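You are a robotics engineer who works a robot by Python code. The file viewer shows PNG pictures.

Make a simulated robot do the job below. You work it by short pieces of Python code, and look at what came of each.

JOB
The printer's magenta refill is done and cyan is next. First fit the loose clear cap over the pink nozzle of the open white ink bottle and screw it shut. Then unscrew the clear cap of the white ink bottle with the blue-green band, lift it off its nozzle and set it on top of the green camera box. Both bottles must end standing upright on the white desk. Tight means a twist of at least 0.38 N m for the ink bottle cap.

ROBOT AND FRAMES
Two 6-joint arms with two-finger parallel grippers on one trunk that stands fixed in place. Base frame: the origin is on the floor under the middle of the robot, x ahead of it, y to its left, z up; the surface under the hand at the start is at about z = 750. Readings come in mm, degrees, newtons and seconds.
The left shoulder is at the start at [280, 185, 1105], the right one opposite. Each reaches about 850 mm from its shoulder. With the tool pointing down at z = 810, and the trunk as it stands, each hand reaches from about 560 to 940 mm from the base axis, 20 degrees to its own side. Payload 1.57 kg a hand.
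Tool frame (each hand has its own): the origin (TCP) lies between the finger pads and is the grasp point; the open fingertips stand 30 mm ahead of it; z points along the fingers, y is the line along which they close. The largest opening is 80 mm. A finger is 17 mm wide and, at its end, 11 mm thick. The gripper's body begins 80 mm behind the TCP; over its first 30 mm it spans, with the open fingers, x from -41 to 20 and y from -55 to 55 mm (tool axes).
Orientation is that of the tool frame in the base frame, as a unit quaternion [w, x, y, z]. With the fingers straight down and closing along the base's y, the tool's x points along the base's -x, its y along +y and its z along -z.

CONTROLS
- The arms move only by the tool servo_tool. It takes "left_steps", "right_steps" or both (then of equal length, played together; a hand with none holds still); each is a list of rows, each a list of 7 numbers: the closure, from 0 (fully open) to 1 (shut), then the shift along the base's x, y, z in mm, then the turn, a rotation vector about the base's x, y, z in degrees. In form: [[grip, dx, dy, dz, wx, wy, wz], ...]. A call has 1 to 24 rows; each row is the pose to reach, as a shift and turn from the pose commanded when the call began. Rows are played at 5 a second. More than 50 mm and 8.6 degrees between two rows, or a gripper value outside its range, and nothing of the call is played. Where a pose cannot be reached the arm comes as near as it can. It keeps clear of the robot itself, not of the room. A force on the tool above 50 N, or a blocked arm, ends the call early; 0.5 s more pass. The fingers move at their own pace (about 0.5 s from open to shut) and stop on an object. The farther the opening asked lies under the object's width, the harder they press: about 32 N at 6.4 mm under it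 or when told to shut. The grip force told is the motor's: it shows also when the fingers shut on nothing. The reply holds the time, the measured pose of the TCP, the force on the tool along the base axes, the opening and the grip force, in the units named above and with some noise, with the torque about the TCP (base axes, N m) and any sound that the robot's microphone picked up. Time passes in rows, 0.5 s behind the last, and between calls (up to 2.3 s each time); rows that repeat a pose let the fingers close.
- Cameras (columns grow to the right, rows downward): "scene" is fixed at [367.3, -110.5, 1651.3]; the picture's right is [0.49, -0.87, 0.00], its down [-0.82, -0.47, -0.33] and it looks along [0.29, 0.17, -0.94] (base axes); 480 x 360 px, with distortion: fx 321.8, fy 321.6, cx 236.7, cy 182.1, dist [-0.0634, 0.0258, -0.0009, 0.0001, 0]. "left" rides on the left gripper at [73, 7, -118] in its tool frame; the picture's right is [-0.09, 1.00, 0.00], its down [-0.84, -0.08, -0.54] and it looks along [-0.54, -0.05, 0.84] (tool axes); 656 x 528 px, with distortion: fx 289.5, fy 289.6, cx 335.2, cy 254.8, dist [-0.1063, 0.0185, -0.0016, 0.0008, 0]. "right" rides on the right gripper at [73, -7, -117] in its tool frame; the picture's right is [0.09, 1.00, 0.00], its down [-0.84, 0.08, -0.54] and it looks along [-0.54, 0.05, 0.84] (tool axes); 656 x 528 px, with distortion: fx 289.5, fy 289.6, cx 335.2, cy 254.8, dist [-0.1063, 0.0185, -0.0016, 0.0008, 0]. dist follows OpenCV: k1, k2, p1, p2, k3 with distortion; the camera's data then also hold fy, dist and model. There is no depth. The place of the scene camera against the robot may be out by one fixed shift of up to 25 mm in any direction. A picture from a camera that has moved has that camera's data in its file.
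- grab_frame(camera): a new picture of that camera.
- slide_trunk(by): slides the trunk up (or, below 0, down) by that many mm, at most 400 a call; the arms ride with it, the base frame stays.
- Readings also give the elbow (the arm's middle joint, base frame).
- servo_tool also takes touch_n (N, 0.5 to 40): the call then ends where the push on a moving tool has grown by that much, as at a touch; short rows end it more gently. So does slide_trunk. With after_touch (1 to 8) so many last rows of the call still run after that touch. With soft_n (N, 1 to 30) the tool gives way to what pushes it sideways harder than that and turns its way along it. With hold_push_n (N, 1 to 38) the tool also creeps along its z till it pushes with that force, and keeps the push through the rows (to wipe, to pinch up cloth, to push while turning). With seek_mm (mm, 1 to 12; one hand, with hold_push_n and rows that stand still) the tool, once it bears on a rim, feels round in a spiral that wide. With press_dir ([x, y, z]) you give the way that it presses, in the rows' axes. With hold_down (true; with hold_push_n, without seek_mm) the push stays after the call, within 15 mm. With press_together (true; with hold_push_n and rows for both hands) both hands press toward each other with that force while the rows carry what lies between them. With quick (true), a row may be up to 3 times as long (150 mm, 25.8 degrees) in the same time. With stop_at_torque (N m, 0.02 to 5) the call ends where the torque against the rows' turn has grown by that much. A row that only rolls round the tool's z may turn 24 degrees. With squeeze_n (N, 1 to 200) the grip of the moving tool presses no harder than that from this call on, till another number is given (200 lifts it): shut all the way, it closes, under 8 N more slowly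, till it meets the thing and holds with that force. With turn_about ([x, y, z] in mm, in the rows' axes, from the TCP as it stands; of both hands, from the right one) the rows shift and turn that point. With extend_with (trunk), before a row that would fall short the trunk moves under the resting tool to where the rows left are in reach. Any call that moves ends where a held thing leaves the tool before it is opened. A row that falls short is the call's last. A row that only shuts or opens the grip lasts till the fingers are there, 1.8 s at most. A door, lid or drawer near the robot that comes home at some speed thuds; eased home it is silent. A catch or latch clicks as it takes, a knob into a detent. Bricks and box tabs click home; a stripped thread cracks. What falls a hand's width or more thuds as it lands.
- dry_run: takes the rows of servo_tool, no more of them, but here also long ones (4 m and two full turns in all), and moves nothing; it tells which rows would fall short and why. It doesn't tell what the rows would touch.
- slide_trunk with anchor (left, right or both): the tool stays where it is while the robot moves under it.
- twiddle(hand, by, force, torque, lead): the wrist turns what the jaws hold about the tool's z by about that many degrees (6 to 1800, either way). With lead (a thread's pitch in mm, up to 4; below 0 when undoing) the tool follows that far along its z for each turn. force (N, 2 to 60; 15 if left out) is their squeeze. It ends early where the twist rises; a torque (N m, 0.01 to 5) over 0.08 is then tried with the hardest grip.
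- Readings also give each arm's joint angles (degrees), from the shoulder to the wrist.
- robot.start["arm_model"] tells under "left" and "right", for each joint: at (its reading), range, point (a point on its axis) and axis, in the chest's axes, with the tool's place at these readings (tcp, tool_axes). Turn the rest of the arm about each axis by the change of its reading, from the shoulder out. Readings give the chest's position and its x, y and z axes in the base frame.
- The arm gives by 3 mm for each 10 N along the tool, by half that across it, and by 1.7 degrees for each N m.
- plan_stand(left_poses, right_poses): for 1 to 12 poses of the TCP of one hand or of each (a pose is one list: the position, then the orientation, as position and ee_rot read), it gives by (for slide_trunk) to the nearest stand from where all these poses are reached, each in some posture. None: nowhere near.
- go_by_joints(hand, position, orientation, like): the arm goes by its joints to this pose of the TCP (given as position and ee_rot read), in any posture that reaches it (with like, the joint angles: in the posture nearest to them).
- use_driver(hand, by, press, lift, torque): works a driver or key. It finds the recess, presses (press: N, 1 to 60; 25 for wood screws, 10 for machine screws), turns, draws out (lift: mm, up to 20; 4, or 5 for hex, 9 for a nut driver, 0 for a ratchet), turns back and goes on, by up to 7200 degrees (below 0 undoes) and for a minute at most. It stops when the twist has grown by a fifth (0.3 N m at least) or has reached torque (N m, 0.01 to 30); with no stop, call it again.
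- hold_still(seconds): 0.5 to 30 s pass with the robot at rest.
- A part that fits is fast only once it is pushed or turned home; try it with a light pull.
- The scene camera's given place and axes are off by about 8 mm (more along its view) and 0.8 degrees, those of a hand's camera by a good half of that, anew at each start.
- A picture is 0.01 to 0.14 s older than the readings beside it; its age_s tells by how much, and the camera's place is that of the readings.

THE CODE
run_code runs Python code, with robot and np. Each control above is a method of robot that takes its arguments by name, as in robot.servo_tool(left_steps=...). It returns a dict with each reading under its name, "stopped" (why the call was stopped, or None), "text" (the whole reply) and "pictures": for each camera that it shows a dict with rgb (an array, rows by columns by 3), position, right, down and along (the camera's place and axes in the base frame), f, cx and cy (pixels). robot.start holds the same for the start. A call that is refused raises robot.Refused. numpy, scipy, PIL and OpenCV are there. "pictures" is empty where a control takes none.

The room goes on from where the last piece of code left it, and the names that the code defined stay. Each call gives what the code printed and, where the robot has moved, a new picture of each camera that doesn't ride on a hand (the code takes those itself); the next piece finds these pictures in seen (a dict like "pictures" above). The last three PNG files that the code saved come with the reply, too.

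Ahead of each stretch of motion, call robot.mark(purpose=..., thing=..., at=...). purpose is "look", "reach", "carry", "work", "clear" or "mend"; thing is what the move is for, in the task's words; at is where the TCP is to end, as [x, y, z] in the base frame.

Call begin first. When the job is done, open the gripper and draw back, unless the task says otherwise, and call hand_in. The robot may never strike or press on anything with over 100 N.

Request:
begin()

```text
The code runs in /workdir/runs/start0.
time: 0.0
left_position: [533.9, 243.7, 1111.5]
left_ee_rot: [0.0, 0.0, 1.0, 0.0]
left_wrist_force: [-0.6, 0.0, 0.2]
left_moment: [0.02, -0.04, 0.01]
left_finger_gap: 79.8
left_grasp_force: 0.0
left_joint angles: [13.0, -9.0, 0.0, 125.9, 0.0, 63.2, -13.0]
left_elbow: [264.2, 179.7, 1435.1]
right_position: [558.3, -244.7, 1075.5]
right_ee_rot: [-0.001, 0.001, 1.0, 0.0]
right_wrist_force: [0.4, 0.3, 0.2]
right_moment: [-0.01, 0.01, -0.01]
right_finger_gap: 80.0
right_grasp_force: 0.0
right_joint angles: [12.2, -2.3, 0.0, 126.2, 0.0, 56.1, -12.2]
right_elbow: [301.7, -192.3, 1436.1]
trunk travel left (down, up): [-700.0, 290.0]
chest position: [280.3, 1.3, 1105.2]
chest axes: [[1.0, 0.0, -0.0001], [0.0, 1.0, 0.0], [0.0001, 0.0, 1.0]]
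at 0 s; pictures: scene
```

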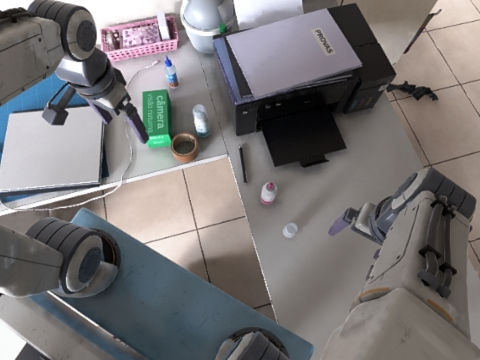

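```python
from PIL import Image
import cv2, json
print(robot.start.keys())
print(json.dumps(robot.start['arm_model'], default=str))
def save(p,name,scale=1,crop=None):
    im=Image.fromarray(np.asarray(p['rgb']).astype(np.uint8))
    if crop: im=im.crop(crop)
    if scale!=1: im=im.resize((int(im.width*scale),int(im.height*scale)),Image.LANCZOS)
    im.save(name)
S0=robot.grab_frame(camera='scene')['pictures']['scene']
L0=robot.grab_frame(camera='left')['pictures']['left']
R0=robot.grab_frame(camera='right')['pictures']['right']
for p in (S0,L0,R0): print({k:v for k,v in p.items() if k!='rgb'})
save(S0,'s.png',3); save(L0,'l.png',2); save(R0,'r.png',2)
```

```text
dict_keys(['stopped', 'text', 'time', 'left_position', 'left_ee_rot', 'left_wrist_force', 'left_moment', 'left_finger_gap', 'left_grasp_force', 'left_joint angles', 'left_elbow', 'right_position', 'right_ee_rot', 'right_wrist_force', 'right_moment', 'right_finger_gap', 'right_grasp_force', 'right_joint angles', 'right_elbow', 'trunk travel left (down, up)', 'chest position', 'chest axes', 'pictures', 'arm_model'])
{"left": {"at": [12.99, -9.05, 0.0, 125.87, -0.01, 63.18, -12.99], "range": [[-112.0, 112.0], [-18.0, 155.0], [0.0, 0.0], [2.0, 147.0], [-164.0, 164.0], [-115.0, 115.0], [-172.0, 172.0]], "point": [[-0.1, 185.0, -99.9], [-0.1, 185.0, 0.1], [-15.2, 181.5, 97.5], [-16.3, 181.3, 330.2], [80.4, 203.6, 319.8], [252.7, 243.3, 230.4], [252.7, 243.3, 160.4]], "axis": [[-0.0001, 0.0, 1.0], [-0.2247, 0.9744, 0.0], [0.0, 0.0, 0.0], [-0.2247, 0.9744, 0.0], [-0.8696, -0.2005, 0.4512], [-0.2247, 0.9744, 0.0001], [0.0, -0.0001, 1.0]], "slides": [false, false, false, false, false, false, false], "tcp": [252.7, 243.3, 5.4], "tool_axes": [[-1.0, 0.0, 0.0], [0.0, 1.0, 0.0001], [0.0, 0.0001, -1.0]]}, "right": {"at": [12.2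, -2.31, 0.0, 126.24, -0.01, 56.06, -12.2], "range": [[-112.0, 112.0], [-18.0, 155.0], [0.0, 0.0], [2.0, 147.0], [-164.0, 164.0], [-115.0, 115.0], [-172.0, 172.0]], "point": [[-0.1, -185.0, -99.9], [-0.1, -185.0, 0.1], [-4.0, -184.2, 98.6], [21.6, -189.7, 329.9], [116.6, -210.2, 307.3], [277.3, -245.0, 196.7], [277.3, -245.0, 126.7]], "axis": [[0.0001, 0.0, -1.0], [0.2114, 0.9774, 0.0], [0.0, 0.0, 0.0], [0.2114, 0.9774, 0.0], [0.8109, -0.1754, -0.5582], [0.2113, 0.9774, -0.0001], [0.0001, -0.0001, -1.0]], "slides": [false, false, false, false, false, false, false], "tcp": [277.3, -245.0, -28.3], "tool_axes": [[-1.0, 0.0, -0.0001], [0.0, 1.0, -0.0001], [0.0001, -0.0001, -1.0]]}}
{'position': array([ 367.3, -110.5, 1651.3]), 'right': array([ 0.495 , -0.8689,  0.    ]), 'down': array([-0.8187, -0.4664, -0.3348]), 'along': array([ 0.2909,  0.1657, -0.9423]), 'f': 321.8, 'cx': 236.7, 'cy': 182.1, 'fy': 321.6, 'dist': array([-0.0634,  0.0258, -0.0009,  0.0001,  0.    ]), 'model': 'radial', 'age_s': 0.062}
{'position': array([ 458.9,  249.8, 1227.3]), 'right': array([ 0.0918,  0.9957, -0.0021]), 'down': array([ 0.8367, -0.076 ,  0.5424]), 'along': array([ 0.5399, -0.0516, -0.8402]), 'f': 289.5, 'cx': 335.2, 'cy': 254.8, 'fy': 289.6, 'dist': array([-0.1063,  0.0185, -0.0016,  0.0008,  0.    ]), 'model': 'radial', 'age_s': 0.043}
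{'position': array([ 485. , -252.4, 1192.4]), 'right': array([-9.220e-02,  9.958e-01,  5.000e-04]), 'down': array([0.8369, 0.0772, 0.5419]), 'along': array([ 0.5396,  0.0503, -0.8404]), 'f': 289.5, 'cx': 335.2, 'cy': 254.8, 'fy': 289.6, 'dist': array([-0.1063,  0.0185, -0.0016,  0.0008,  0.    ]), 'model': 'radial', 'age_s': 0.02}
at 0 s; pictures: s.png, l.png, r.png
```

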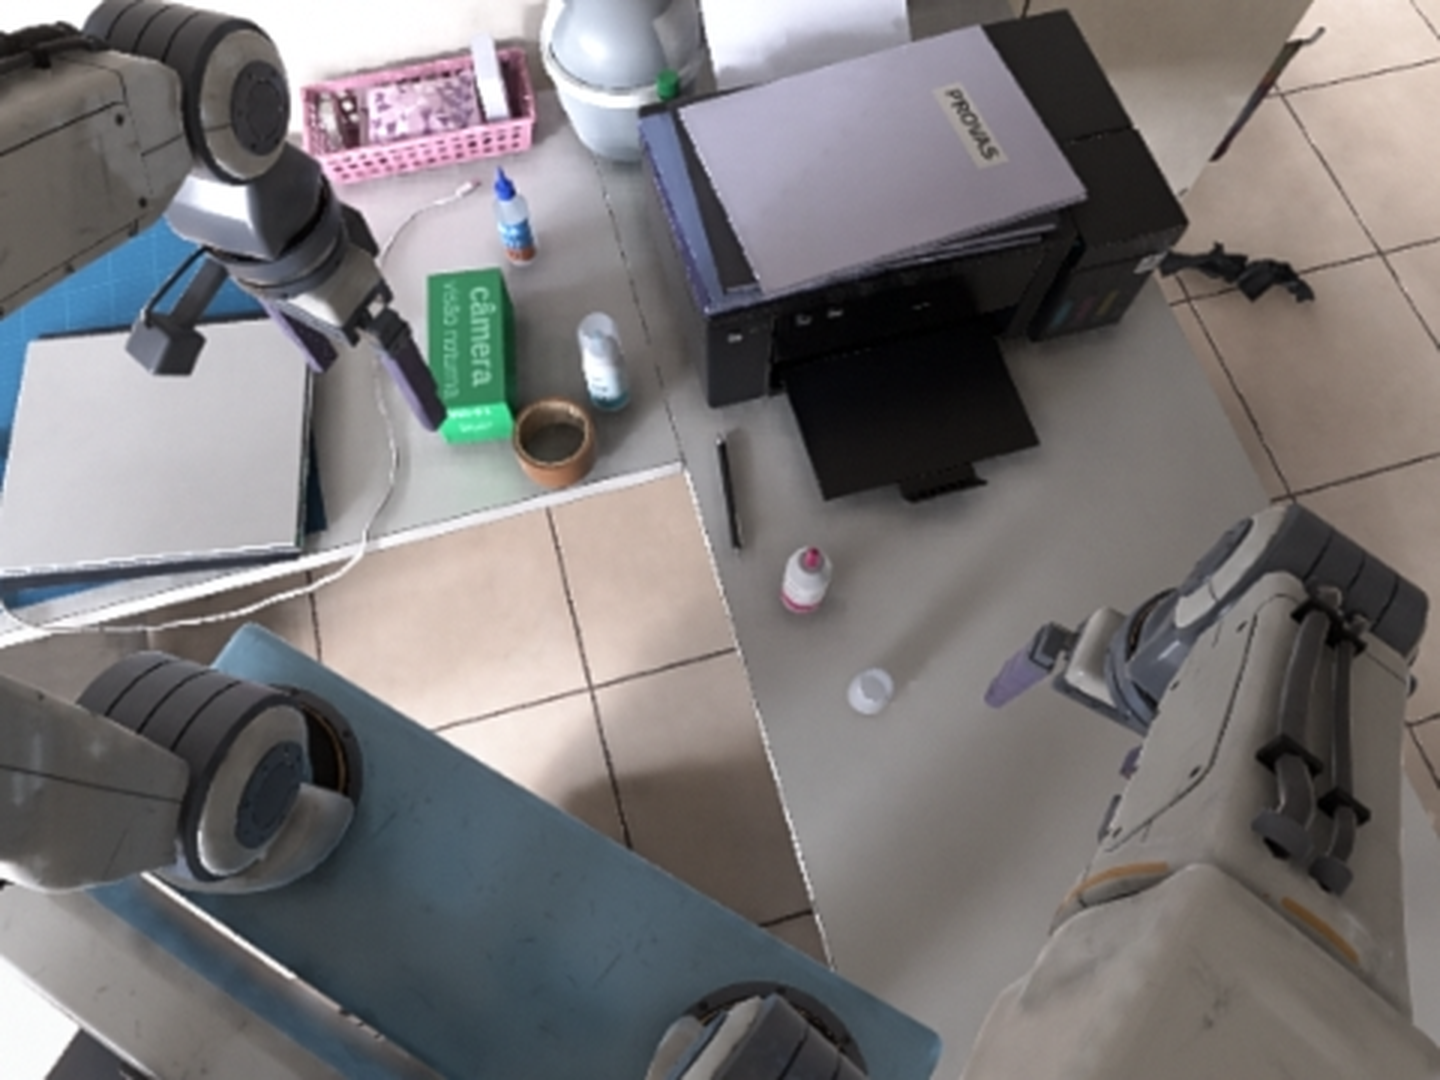

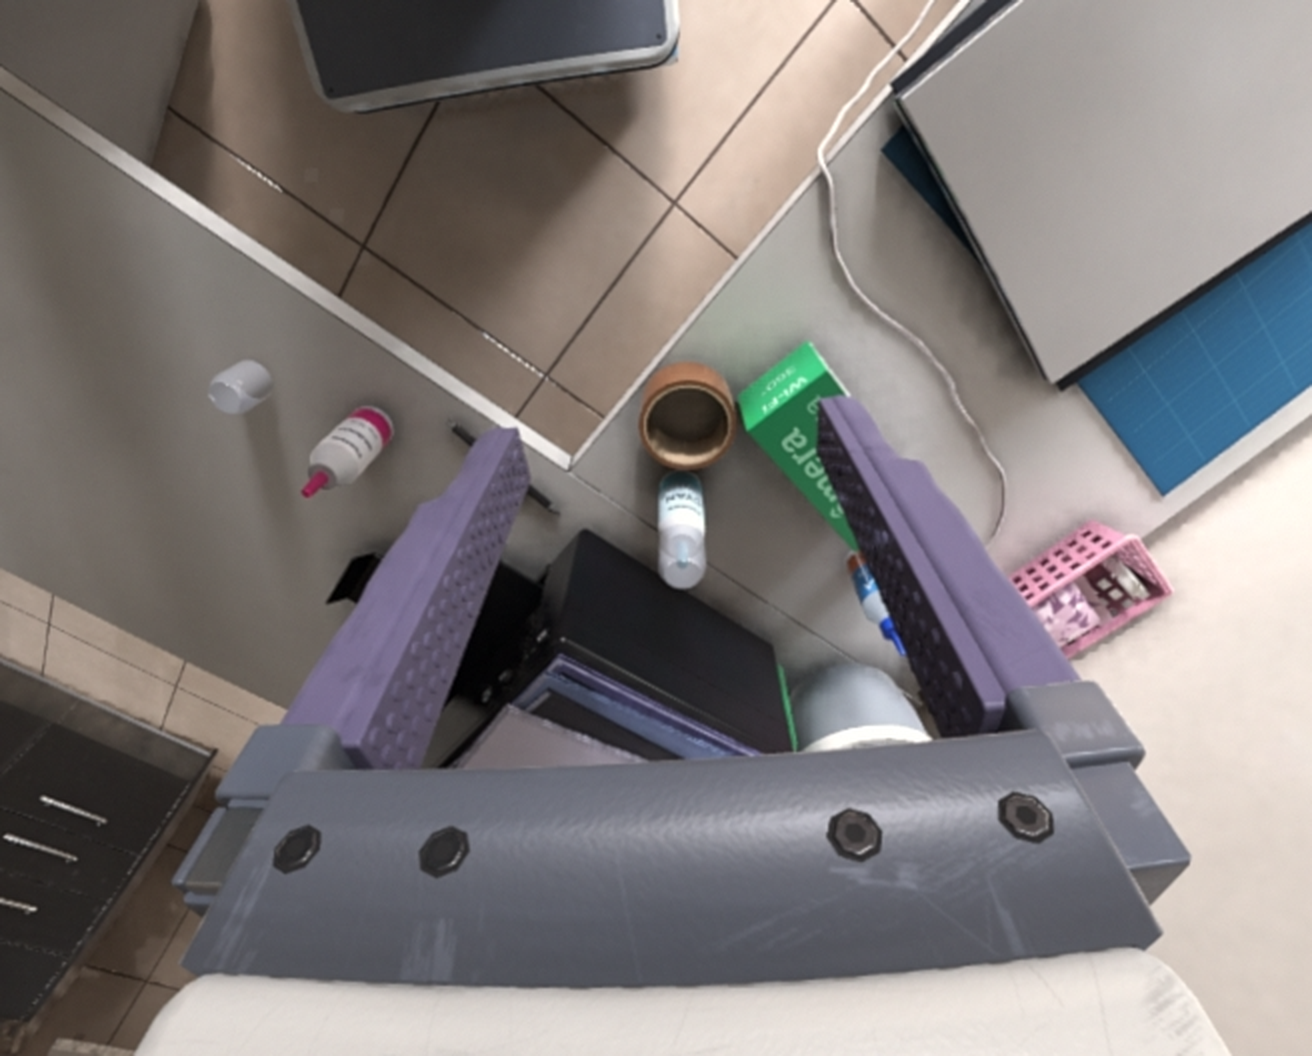

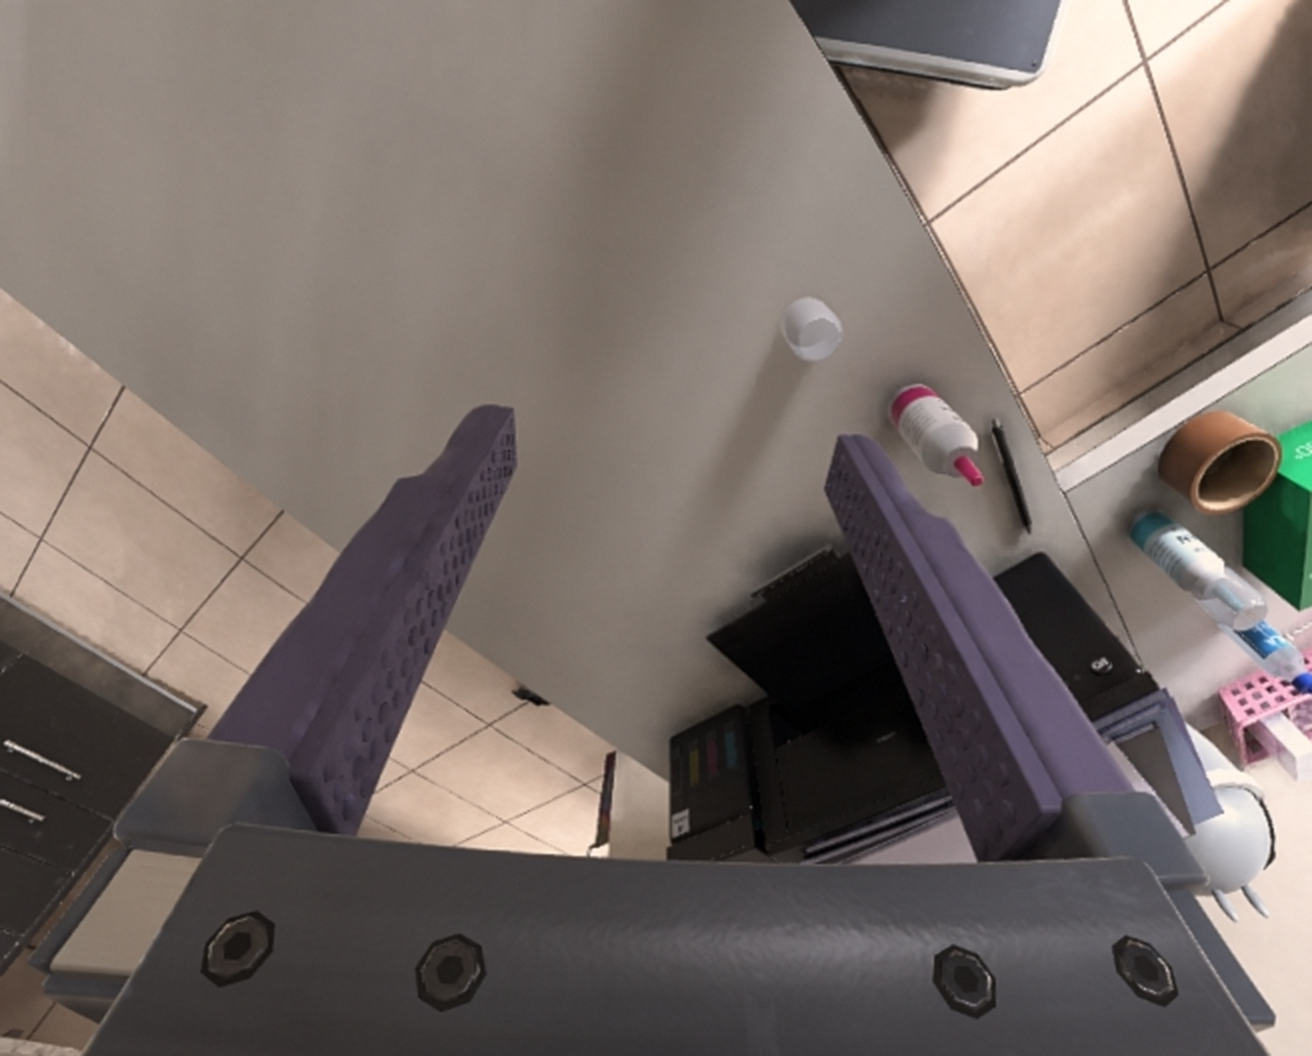

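```python
def avg(cam,n=6):
    ps=[robot.grab_frame(camera=cam)['pictures'][cam] for _ in range(n)]
    p=dict(ps[-1]); p['rgb']=np.mean([np.asarray(q['rgb'],float) for q in ps],0).round().astype(np.uint8)
    for k in ('position','right','down','along'): p[k]=np.mean([q[k] for q in ps],0)
    return p
def Kof(p): return np.array([[p['f'],0,p['cx']],[0,p['fy'],p['cy']],[0,0,1]])
def Rof(p): return np.stack([p['right'],p['down'],p['along']],1)
def ray(p,u,v):
    x=cv2.undistortPointsIter(np.array([[[u,v]]],float),Kof(p),np.array(p['dist']),None,None,(3,100,1e-9))[0,0]
    d=Rof(p)@np.array([x[0],x[1],1]); return np.array(p['position'],float),d/np.linalg.norm(d)
def onz(p,u,v,z):
    o,d=ray(p,u,v); return o+d*(z-o[2])/d[2]
def proj(p,X):
    X=np.atleast_2d(np.array(X,float)); c=(X-p['position'])@Rof(p)
    uv,_=cv2.projectPoints(c,np.zeros(3),np.zeros(3),Kof(p),np.array(p['dist'])); return uv[:,0]
def tri(*obs):
    A=np.zeros((3,3));b=np.zeros(3);rs=[ray(*o) for o in obs]
    for o,d in rs:
        M=np.eye(3)-np.outer(d,d);A+=M;b+=M@o
    X=np.linalg.solve(A,b)
    return X.round(1),[round(float(np.linalg.norm(np.cross(X-o,d))),1) for o,d in rs]
from PIL import ImageDraw
def zoom(p,box,sc,pts=None,grid=10,gain=None):
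    a=np.asarray(p['rgb']).astype(np.uint8)
    im=Image.fromarray(a).crop(box); im=im.resize((im.width*sc,im.height*sc),Image.BICUBIC)
    if gain:
        b=np.asarray(im,float); lo,hi=np.percentile(b,0.5),np.percentile(b,99.8); im=Image.fromarray(np.clip((b-lo)/(hi-lo)*255,0,255).astype(np.uint8))
    d=ImageDraw.Draw(im)
    if grid:
        for u in range(-(-box[0]//grid)*grid,box[2],grid):
            x=(u-box[0]+.5)*sc; d.line([x,0,x,8],fill='yellow'); d.text((x+2,8),str(u),fill='yellow')
        for v in range(-(-box[1]//grid)*grid,box[3],grid):
            y=(v-box[1]+.5)*sc; d.line([0,y,8,y],fill='yellow'); d.text((10,y-5),str(v),fill='yellow')
    if pts is not None:
        for u,v in pts:
            x=(u-box[0]+.5)*sc;y=(v-box[1]+.5)*sc; d.ellipse([x-1,y-1,x+1,y+1],fill='lime')
    return im
S0=avg('scene');L0=avg('left');R0=avg('right')
zoom(S0,(180,90,320,250),7).save('s.png')
zoom(L0,(90,160,220,260),10).save('l.png')
zoom(R0,(380,135,510,255),10).save('r.png')
print(robot.grab_frame(camera='scene')['text'])
```

```text
taken
at 0 s; pictures: s.png, l.png, r.png
```

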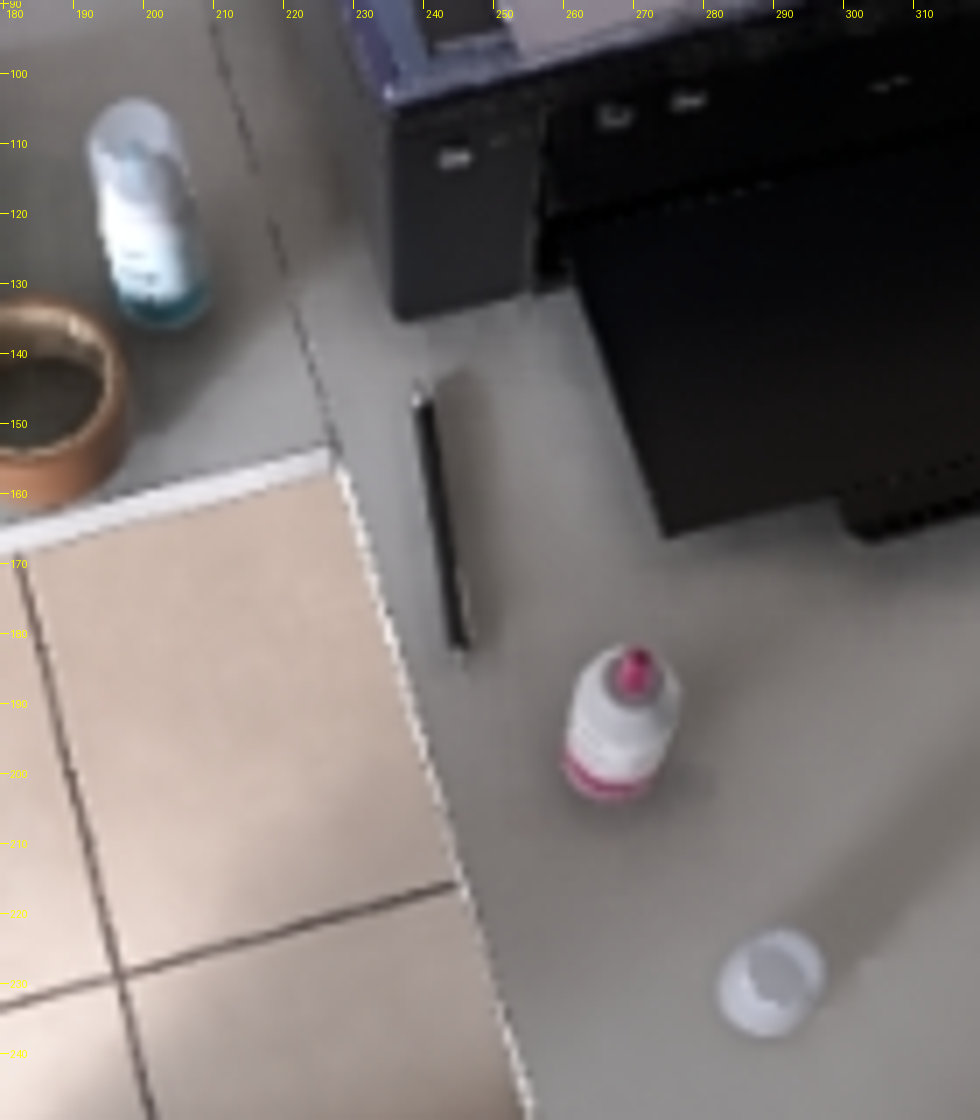

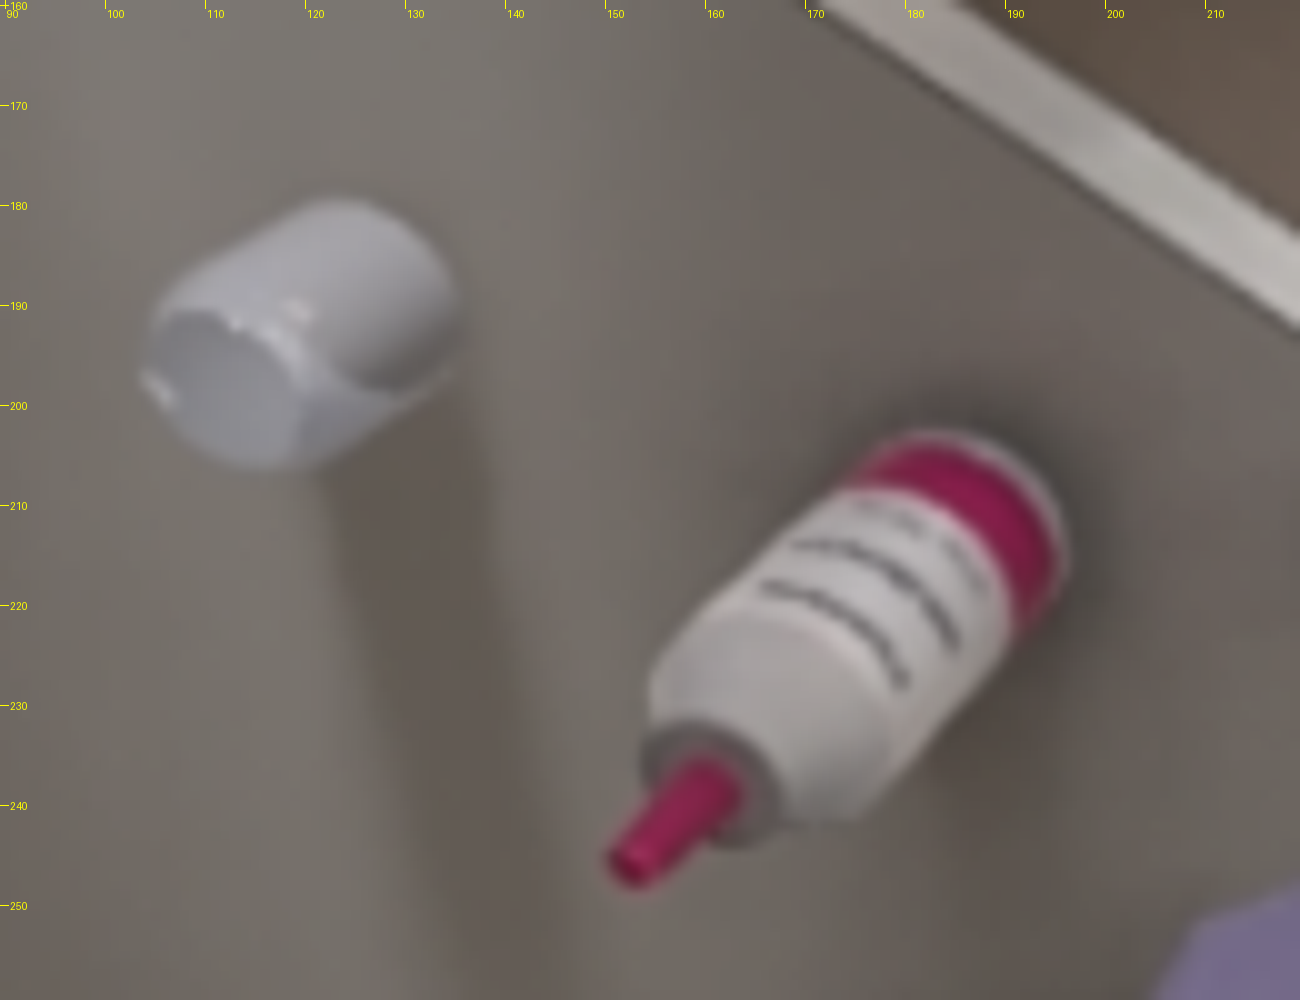

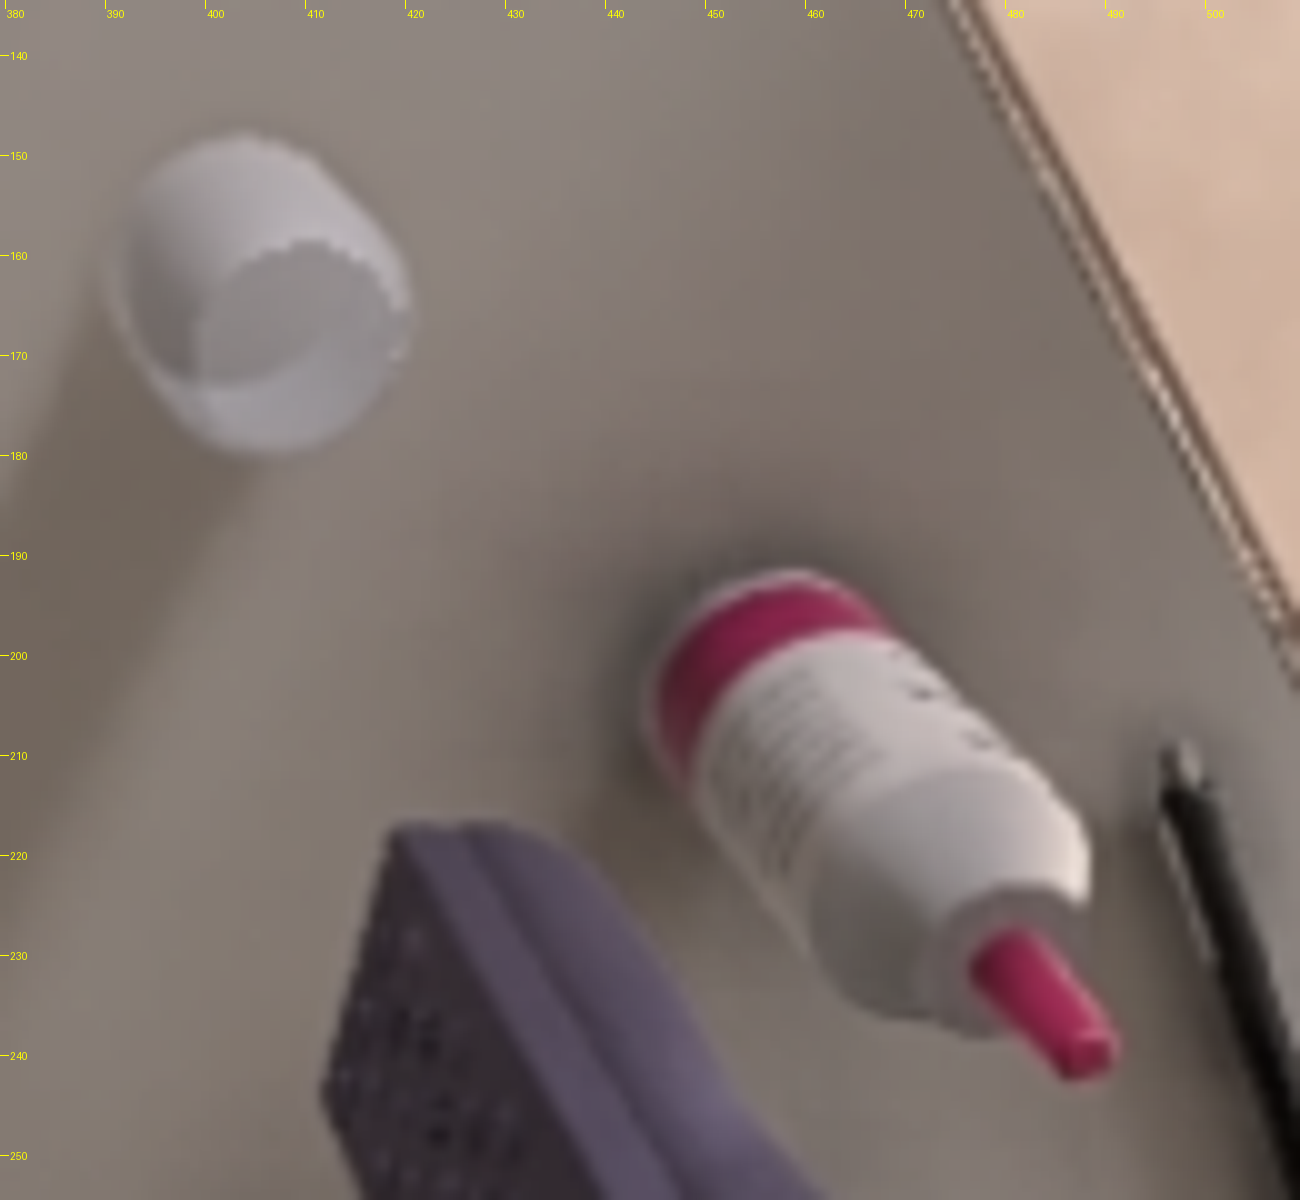

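```python
print('tip',tri((L0,152.6,246.2),(R0,488,240.2)), tri((L0,152.6,246.2),(R0,488,240.2),(S0,271,183.5)))
print('noz base',tri((L0,160.3,238.5),(R0,480.3,231.3)))
print('bottom',tri((L0,184.5,213.5),(R0,456.5,203.8)))
print('cap top',tri((L0,114,196.5),(R0,407.5,168)))
print('cap bot',tri((L0,125.5,189.5),(R0,402.8,160.8)))
print('desk corner',tri((L0,285,234),(R0,531,245),(S0,227,153)), tri((L0,285,234),(R0,531,245)))
print('pen',tri((L0,225,212),(R0,498,209.5)), tri((L0,278,257),(R0,514.5,266)))
zoom(L0,(300,160,460,340),7).save('l.png')
zoom(R0,(520,190,656,360),7).save('r.png')
zoom(S0,(120,40,260,175),8).save('s.png')
```

```text
tip (array([645.8, -39.6, 877.4]), [1.1, 1.1]) (array([646.4, -44.9, 876.4]), [3.7, 5.2, 7.3])
noz base (array([645.8, -39.8, 853.9]), [0.8, 0.8])
bottom (array([644.8, -41. , 763.6]), [0.3, 0.3])
cap top (array([ 589.7, -140.6,  789.7]), [0.2, 0.2])
cap bot (array([ 589.1, -140.7,  756.3]), [0.5, 0.5])
desk corner (array([711.1, 127.4, 753.4]), [4.3, 4.4, 7.3]) (array([710.1, 131.6, 754.5]), [1.6, 1.6])
pen (array([649. ,  34.6, 762. ]), [1.1, 1.1]) (array([752.9, 111.2, 764.4]), [1.2, 1.2])
at 0 s; pictures: l.png, r.png, s.png
```

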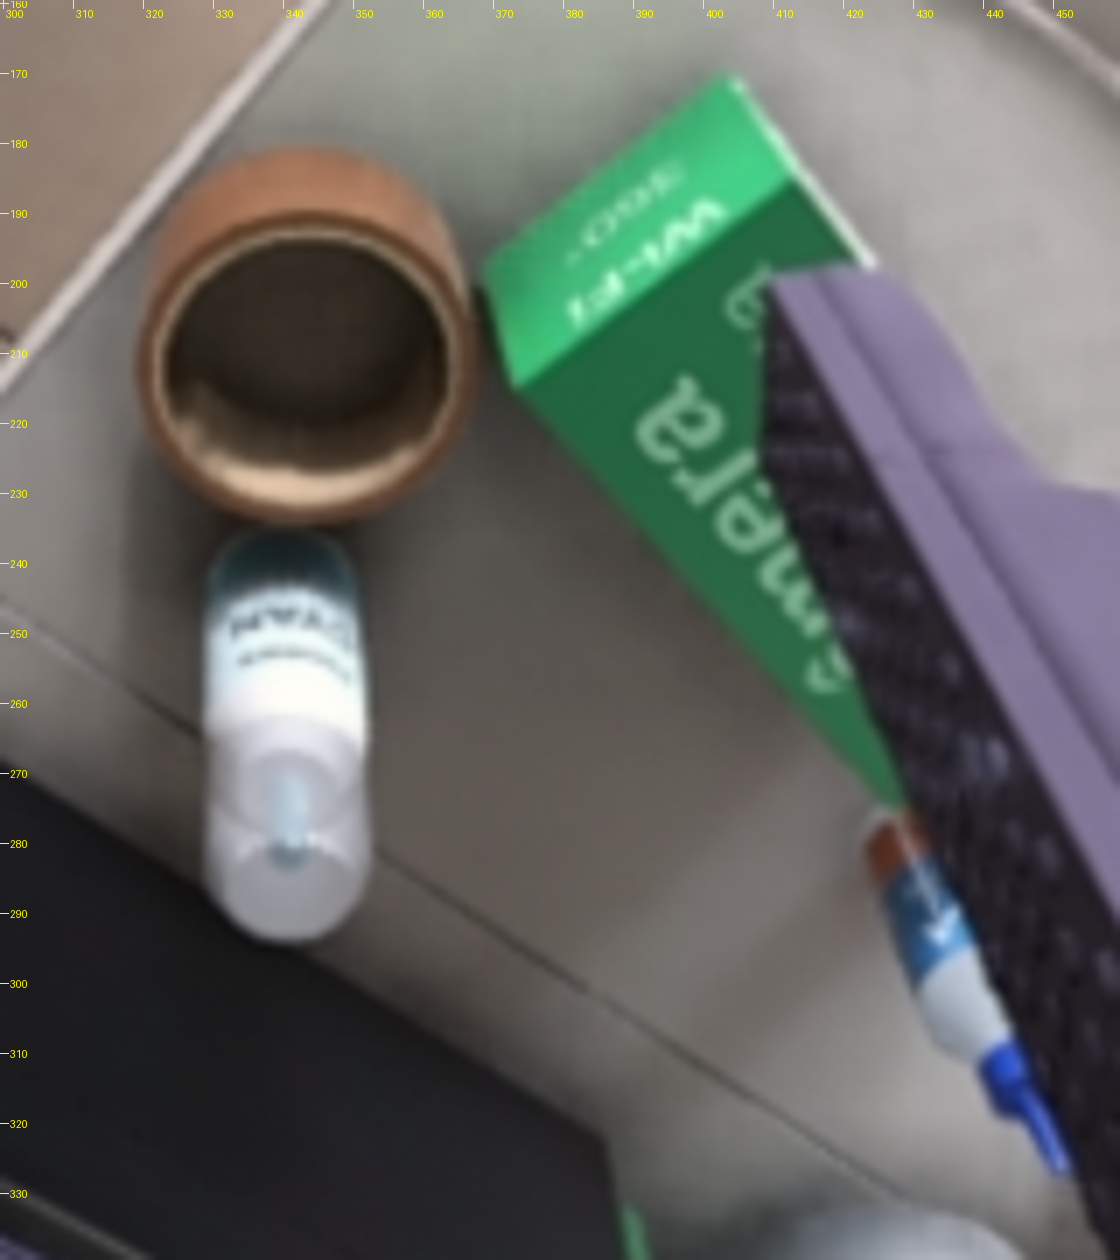

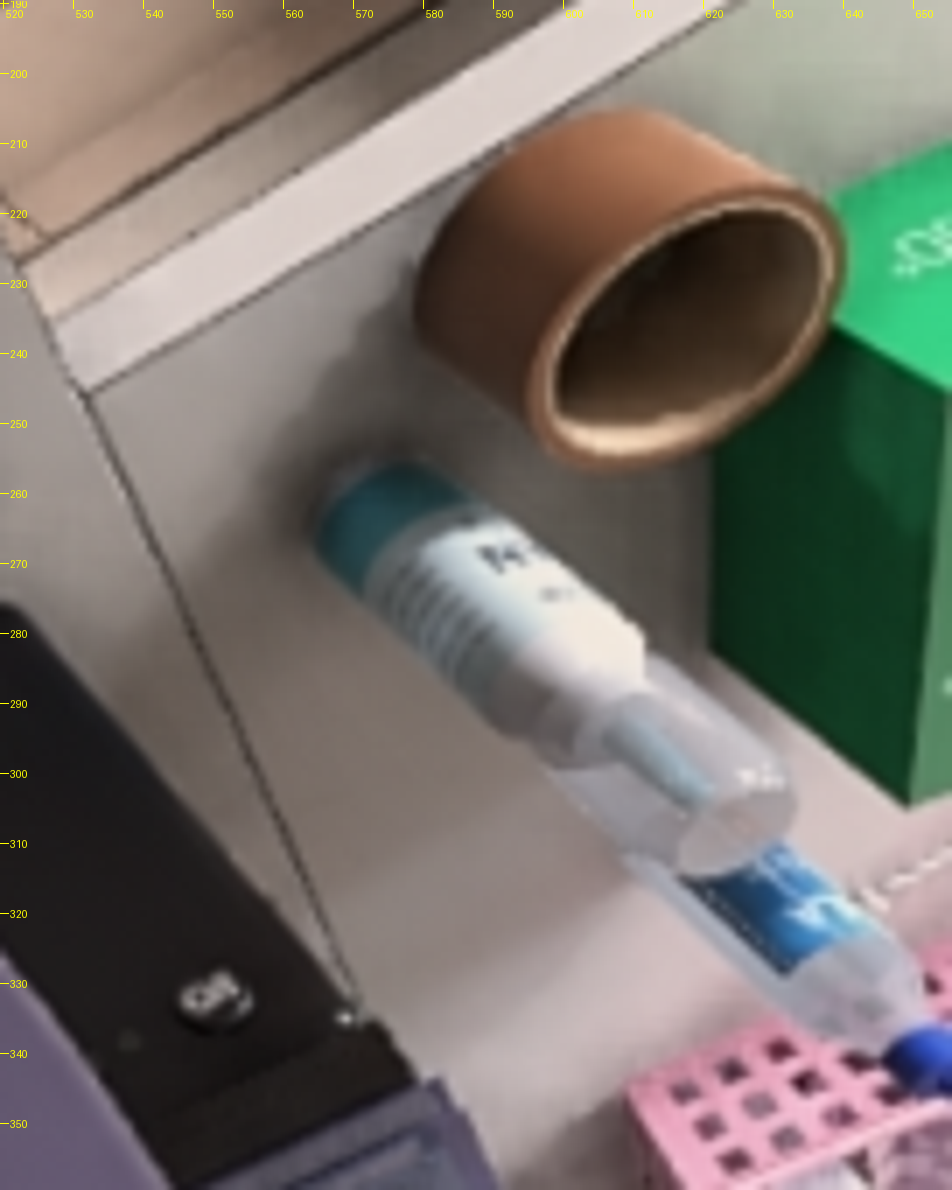

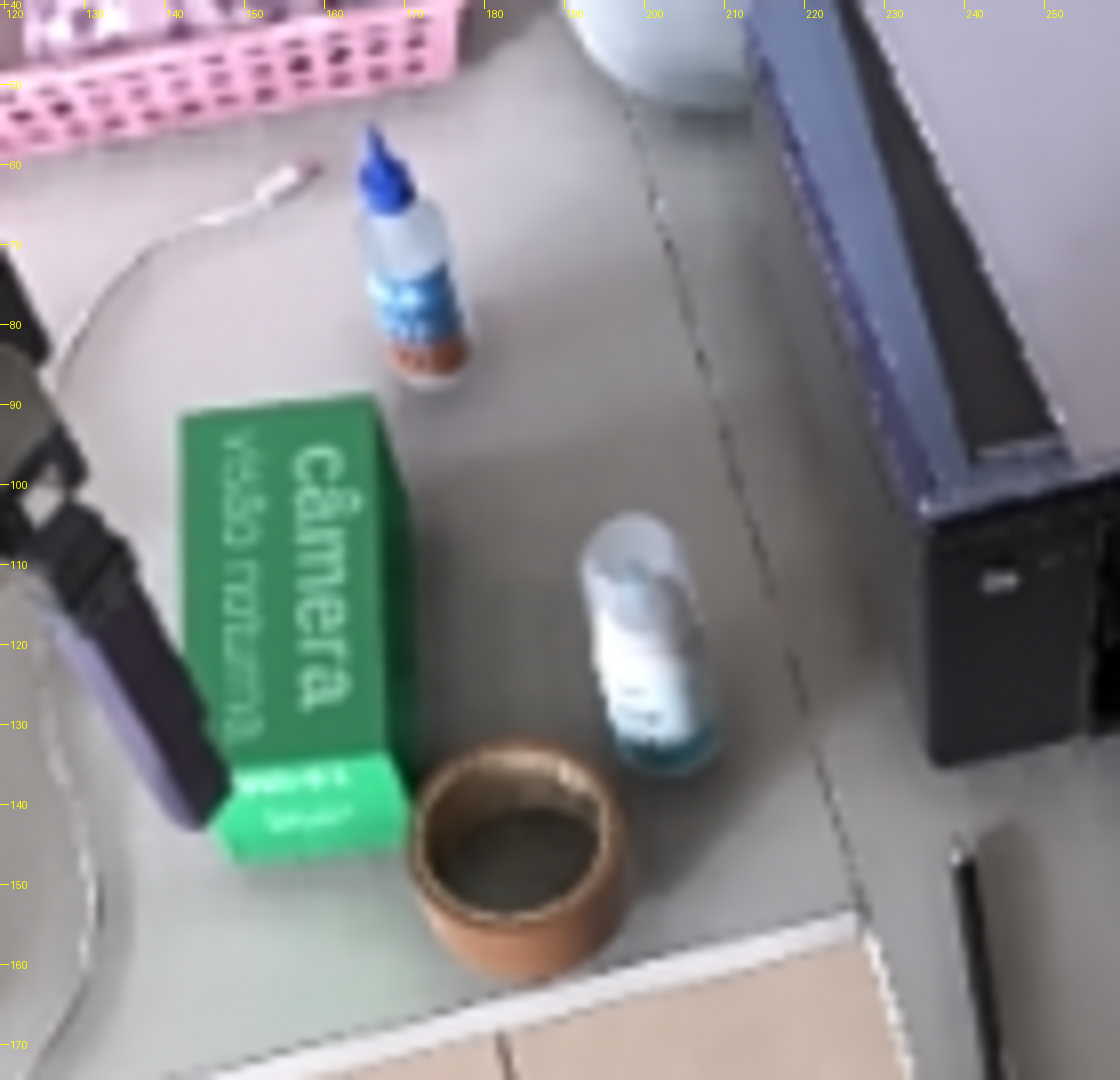

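```python
print('cyan cap top',tri((L0,340.8,285.5),(R0,624,307.5)),tri((L0,340.8,285.5),(R0,624,307.5),(S0,198.5,108.8)))
print('cyan bottom',tri((L0,339.5,243),(R0,574.5,264.5)))
print('tape top',tri((L0,343.3,211.8),(R0,617.5,236)))
print('tape rim',[onz(L0,u,v,803).round() for u,v in [(319,212),(367.5,212),(343,189.5),(343,234)]])
print('box near right top',tri((L0,373.2,215),(R0,655,245.5)),tri((L0,373.2,215),(S0,167.8,133.6)))
print('box far right top',tri((L0,428,276),(R0,649.5,305)),tri((R0,649.5,305),(S0,166,89)))
print('box near left top',onz(L0,413,185,825))
print('box bottoms',onz(L0,368,197.5,754),onz(L0,403,170,754),onz(R0,620.5,282.5,754))
print('box top scene',[onz(S0,u,v,825).round() for u,v in [(167.8,133.6),(166,89),(142,91.3)]])
print('glue tip',tri((L0,451,326.5),(S0,166,55)))
print('printer bottom front-left',tri((L0,293,265),(R0,521,276)),onz(S0,236.5,135,754))
print('printer top front-left',tri((L0,283,320),(R0,569,335)))
print('printer back-left bottom',onz(L0,386,322,754))
print('folder corner',tri((L0,278,327),(R0,582,344)),tri((L0,278,327),(S0,235,103)))
print('paper corner',tri((L0,255,352),(S0,254,98)))
print('tray corner',tri((R0,353,318),(S0,346,148)), onz(S0,274.5,166,790),onz(S0,304,167,790),onz(S0,328,161,790))
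print('desk edge',[onz(L0,u,v,754).round() for u,v in [(0,42),(170,160),(220,193)]],[onz(L0,u,v,754).round() for u,v in [(300,216),(346,160),(445,50)]])
print('laptop',[onz(S0,u,v,785).round() for u,v in [(100,183),(104,105),(10,113)]])
print('robot tips', onz(S0,146,142,1081), onz(S0,330,234,1045))
```

```text
cyan cap top (array([734.1, 232.3, 890.1]), [2.8, 2.8]) (array([735.1, 227.9, 889.2]), [5.3, 4.5, 7.2])
cyan bottom (array([733.7, 231.7, 767.8]), [3.9, 3.9])
tape top (array([653.1, 244.1, 802.5]), [1.3, 1.3])
tape rim [array([648., 205., 803.]), array([655., 283., 803.]), array([614., 247., 803.]), array([692., 240., 803.])]
box near right top (array([648.8, 288.6, 833.2]), [1.7, 1.7]) (array([660.3, 291.3, 804.8]), [0.2, 0.2])
box far right top (array([774. , 381.4, 832. ]), [2.5, 2.5]) (array([767.4, 361.1, 845.1]), [0.7, 0.7])
box near left top [608.07323865 348.13183092 825.        ]
box bottoms [650.61470747 288.13686589 754.        ] [607.04235265 347.73022503 754.        ] [782.17876796 391.95634759 754.        ]
box top scene [array([653., 282., 825.]), array([778., 373., 825.]), array([735., 433., 825.])]
glue tip (array([861.1, 420.2, 867.6]), [1.9, 1.9])
printer bottom front-left (array([775.2, 136.5, 763. ]), [1.4, 1.4]) [779.78404142 125.1861654  754.        ]
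printer top front-left (array([777.8, 138.5, 910.6]), [2.4, 2.4])
printer back-left bottom [957.98019755 320.72736921 754.        ]
folder corner (array([768. , 136.7, 935.7]), [3.5, 3.5]) (array([783.4, 131.6, 918.4]), [1.9, 1.9])
paper corner (array([811.7,  90.9, 939.1]), [0.5, 0.5])
tray corner (array([ 879.3, -184.6,  799.3]), [3.5, 3.5]) [730.33634605 -29.62427197 790.        ] [ 770.00853887 -105.45725788  790.        ] [ 822.14499424 -158.55979285  790.        ]
desk edge [array([ 348., -239.,  754.]), array([551., -37., 754.]), array([617.,  32., 754.])] [array([675., 165., 754.]), array([583., 255., 754.]), array([438., 405., 754.])]
laptop [array([437., 383., 785.]), array([652., 535., 785.]), array([480., 785., 785.])]
robot tips [ 527.66792606  187.49836986 1081.        ] [ 551.1743784  -210.15529475 1045.        ]
at 0 s; pictures: none, as the robot has not moved
```

```python
from scipy.spatial.transform import Rotation as Rot, Slerp
from scipy.optimize import least_squares
AM=robot.start['arm_model']
def q2R(q): return Rot.from_quat([q[1],q[2],q[3],q[0]]).as_matrix()
def R2q(R): x,y,z,w=Rot.from_matrix(R).as_quat(); return [w,x,y,z]
def Rz(a): return Rot.from_euler('z',a,degrees=True).as_matrix()
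def Ry(a): return Rot.from_euler('y',a,degrees=True).as_matrix()
RD=np.diag([-1.,1,-1])
def down(yaw): return Rz(yaw)@RD
def side(az,tilt): return Rz(az)@Ry(-(90-tilt))@RD
CH=np.array(robot.start['chest position'])
def fk(h,q,ch=None):
    ch=CH if ch is None else ch
    m=AM[h]; R=np.eye(3); t=np.zeros(3); pts=[]
    for i in range(7):
        p=np.array(m['point'][i]); a=np.array(m['axis'][i]); pts.append(R@p+t+ch)
        if np.linalg.norm(a)<.5: continue
        Ri=Rot.from_rotvec(a/np.linalg.norm(a)*np.radians(q[i]-m['at'][i])).as_matrix()
        t=t+R@(p-Ri@p); R=R@Ri
    return R@np.array(m['tcp'])+t+ch, R@np.array(m['tool_axes']).T, np.array(pts)
def ik(h,P,R,q0,ch=None):
    idx=[0,1,3,4,5,6]
    def f(x):
        q=np.zeros(7);q[idx]=x;p,r,_=fk(h,q,ch)
        return np.r_[p-P,300*Rot.from_matrix(r@R.T).as_rotvec()]
    s=least_squares(f,np.array(q0)[idx]);q=np.zeros(7);q[idx]=s.x
    return q.round(1),round(float(np.linalg.norm(s.fun)),1)
last=robot.start
def pose(h,r=None):
    r=r or last; return np.array(r[h+'_position'],float),q2R(r[h+'_ee_rot'])
cmd={h:pose(h) for h in('left','right')}
cmd={h:(cmd[h][0],RD.copy()) for h in cmd}
grip={'left':0.,'right':0.}
def ease(n,a=0.25):
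    t=np.arange(1,n+1)/n; v=1/(1-a)
    return np.where(t<a,v*t*t/(2*a),np.where(t>1-a,1-v*(1-t)**2/(2*a),v*(t-a/2)))
def bez(pts,s):
    pts=[np.array(p,float) for p in pts]
    def B(t):
        q=pts
        while len(q)>1: q=[a*(1-t)+b*t for a,b in zip(q,q[1:])]
        return q[0]
    T=np.linspace(0,1,200); C=np.array([B(t) for t in T]); Ls=np.r_[0,np.cumsum(np.linalg.norm(np.diff(C,axis=0),axis=1))]
    if Ls[-1]<1e-6: return np.array([pts[0]]*len(s))
    return np.array([B(np.interp(x*Ls[-1],Ls,T)) for x in s])
def path(h,P,R,g,n,via=(),a=0.25,start=None,g0=None):
    P0,R0_=start or cmd[h]; s=ease(n,a); g0=grip[h] if g0 is None else g0
    ps=bez([P0,*via,P],s); rv=Rot.from_matrix(R@R0_.T).as_rotvec()
    return [(g0+(g-g0)*x,p,Rot.from_rotvec(rv*x).as_matrix()@R0_) for x,p in zip(s,ps)]
def rows(h,pth):
    P0,R0_=cmd[h]
    return [[float(np.clip(g,0,1)),*map(float,p-P0),*map(float,Rot.from_matrix(R@R0_.T).as_rotvec(degrees=True))] for g,p,R in pth]
def play(left=None,right=None,dry=False,**kw):
    global last
    a={}
    if left: a['left_steps']=rows('left',left)
    if right: a['right_steps']=rows('right',right)
    if dry:
        r=robot.dry_run(**a); print(r['text']); return r
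    r=robot.servo_tool(**a,**kw); last=r
    for h,p in(('left',left),('right',right)):
        if p:
            if r['stopped'] or 'hold_push_n' in kw or 'soft_n' in kw: cmd[h]=pose(h,r)
            else: cmd[h]=(p[-1][1],p[-1][2])
            grip[h]=p[-1][0]
    print(r['text']); return r
MB=np.array([645.5,-40.]); CAP=np.array([589.5,-140.6])
RL=side(-50,20); GL=np.r_[MB,794]-10*RL[:,2]
pl=path('left',GL-70*RL[:,2],RL,0.1,24,via=[GL-130*RL[:,2]+[0,0,60]])
pr=path('right',np.r_[CAP,865],down(165),0.2,24,via=[np.r_[CAP,980]],a=0.18)
q=robot.start['left_joint angles']
for g,p,R in pl[::3]+[pl[-1],(0,GL,RL)]:
    q,e=ik('left',p,R,q); print(p.round(),q,e,fk('left',q)[2][[3,5]].round().tolist())
q=robot.start['right_joint angles']
for g,p,R in pr[::3]+[pr[-1],(0,np.r_[CAP,793],down(165)),(0,np.r_[MB,890],down(185))]:
    q,e=ik('right',p,R,q); print(p.round(),q,e,fk('right',q)[2][[3,5]].round().tolist())
play(pl,pr,dry=True);
```

```text
[ 534.  243. 1110.] [ 12.7  -9.1   0.  126.    0.2  62.8 -13. ] 0.0 [[264.0, 183.0, 1435.0], [533.0, 243.0, 1335.0]]
[ 537.  226. 1091.] [ 11.6 -10.5   0.  131.6   4.   54.8 -17. ] 0.0 [[256.0, 181.0, 1435.0], [518.0, 235.0, 1315.0]]
[ 543.  190. 1049.] [  9.3 -11.1   0.  143.3  17.   36.5 -31.8] 0.0 [[252.0, 182.0, 1435.0], [489.0, 220.0, 1265.0]]
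[ 550.  150. 1001.] [  6.8  -4.7   0.  155.   67.1  19.2 -86.5] 0.0 [[289.0, 187.0, 1436.0], [463.0, 208.0, 1200.0]]
[559. 111. 953.] [   4.2   14.     0.   162.8  135.5   37.4 -164.2] 0.0 [[394.0, 195.0, 1416.0], [445.0, 198.0, 1127.0]]
[570.  73. 905.] [   1.5   42.     0.   162.2  145.3   70.3 -189.3] 0.0 [[526.0, 193.0, 1326.0], [439.0, 191.0, 1045.0]]
[584.  39. 857.] [  -1.    64.2    0.   152.4  140.9   89.9 -201.5] 0.0 [[591.0, 181.0, 1216.0], [446.0, 183.0, 961.0]]
[595.  21. 827.] [  -2.    73.9    0.   143.2  136.5   95.3 -205.9] 0.0 [[606.0, 175.0, 1162.0], [458.0, 180.0, 908.0]]
[597.  18. 821.] [  -2.1   75.5    0.   141.2  135.5   95.9 -206.5] 0.0 [[607.0, 174.0, 1153.0], [461.0, 180.0, 898.0]]
[639. -33. 797.] [ -14.4   75.8    0.   130.4  146.8   91.7 -194.9] 0.0 [[597.0, 105.0, 1151.0], [503.0, 129.0, 874.0]]
[ 559. -244. 1075.] [ 12.2  -1.9   0.  126.4  -0.   55.6 -13.1] 0.0 [[304.0, -189.0, 1435.0], [559.0, -244.0, 1299.0]]
[ 563. -229. 1060.] [  9.   -0.3   0.  127.8  -0.   52.5 -24.5] 0.0 [[314.0, -189.0, 1434.0], [563.0, -229.0, 1285.0]]
[ 570. -204. 1033.] [  4.    3.3   0.  129.9  -0.   46.8 -44.6] 0.0 [[334.0, -187.0, 1431.0], [571.0, -204.0, 1258.0]]
[ 577. -183. 1003.] [ -0.2   7.8   0.  131.5  -0.   40.7 -65.5] 0.0 [[360.0, -183.0, 1426.0], [577.0, -183.0, 1228.0]]
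[ 582. -165.  971.] [ -3.6  13.2   0.  132.6  -0.   34.2 -87.3] 0.0 [[390.0, -177.0, 1417.0], [582.0, -165.0, 1196.0]]
[ 586. -151.  936.] [  -6.1   19.3    0.   133.3   -0.    27.4 -110. ] 0.0 [[421.0, -169.0, 1404.0], [586.0, -151.0, 1161.0]]
[ 589. -143.  900.] [  -7.5   25.9    0.   133.5   -0.    20.6 -133.7] 0.0 [[454.0, -161.0, 1385.0], [589.0, -143.0, 1125.0]]
[ 589. -141.  871.] [  -7.9   31.3    0.   133.4   -0.    15.3 -153.2] 0.0 [[479.0, -156.0, 1368.0], [589.0, -141.0, 1096.0]]
[ 590. -141.  865.] [  -7.9   32.4    0.   133.3   -0.    14.2 -157.1] 0.0 [[484.0, -155.0, 1364.0], [590.0, -141.0, 1090.0]]
[ 590. -141.  793.] [  -7.9   46.2    0.   130.8   -0.     3.  -157.1] 0.0 [[539.0, -148.0, 1307.0], [590.0, -141.0, 1018.0]]
[646. -40. 890.] [ -21.5   35.5    0.   115.4   -0.    29.1 -163.5] 0.0 [[485.0, -103.0, 1352.0], [645.0, -40.0, 1115.0]]
left hand would fall short: row 8, 9, 10, 11, 12, 13, 14, 15, 16, 17, 18, 19, 20, 21, 22, 23, 24 (row 8: joint 3 at its end (1 is at the shoulder); short by 3.0 mm and 1.0 degrees; another posture of the arm reaches the last pose; with extend_with the robot looks for a place from which the rows are in reach)
at 0 s; pictures: scene
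```

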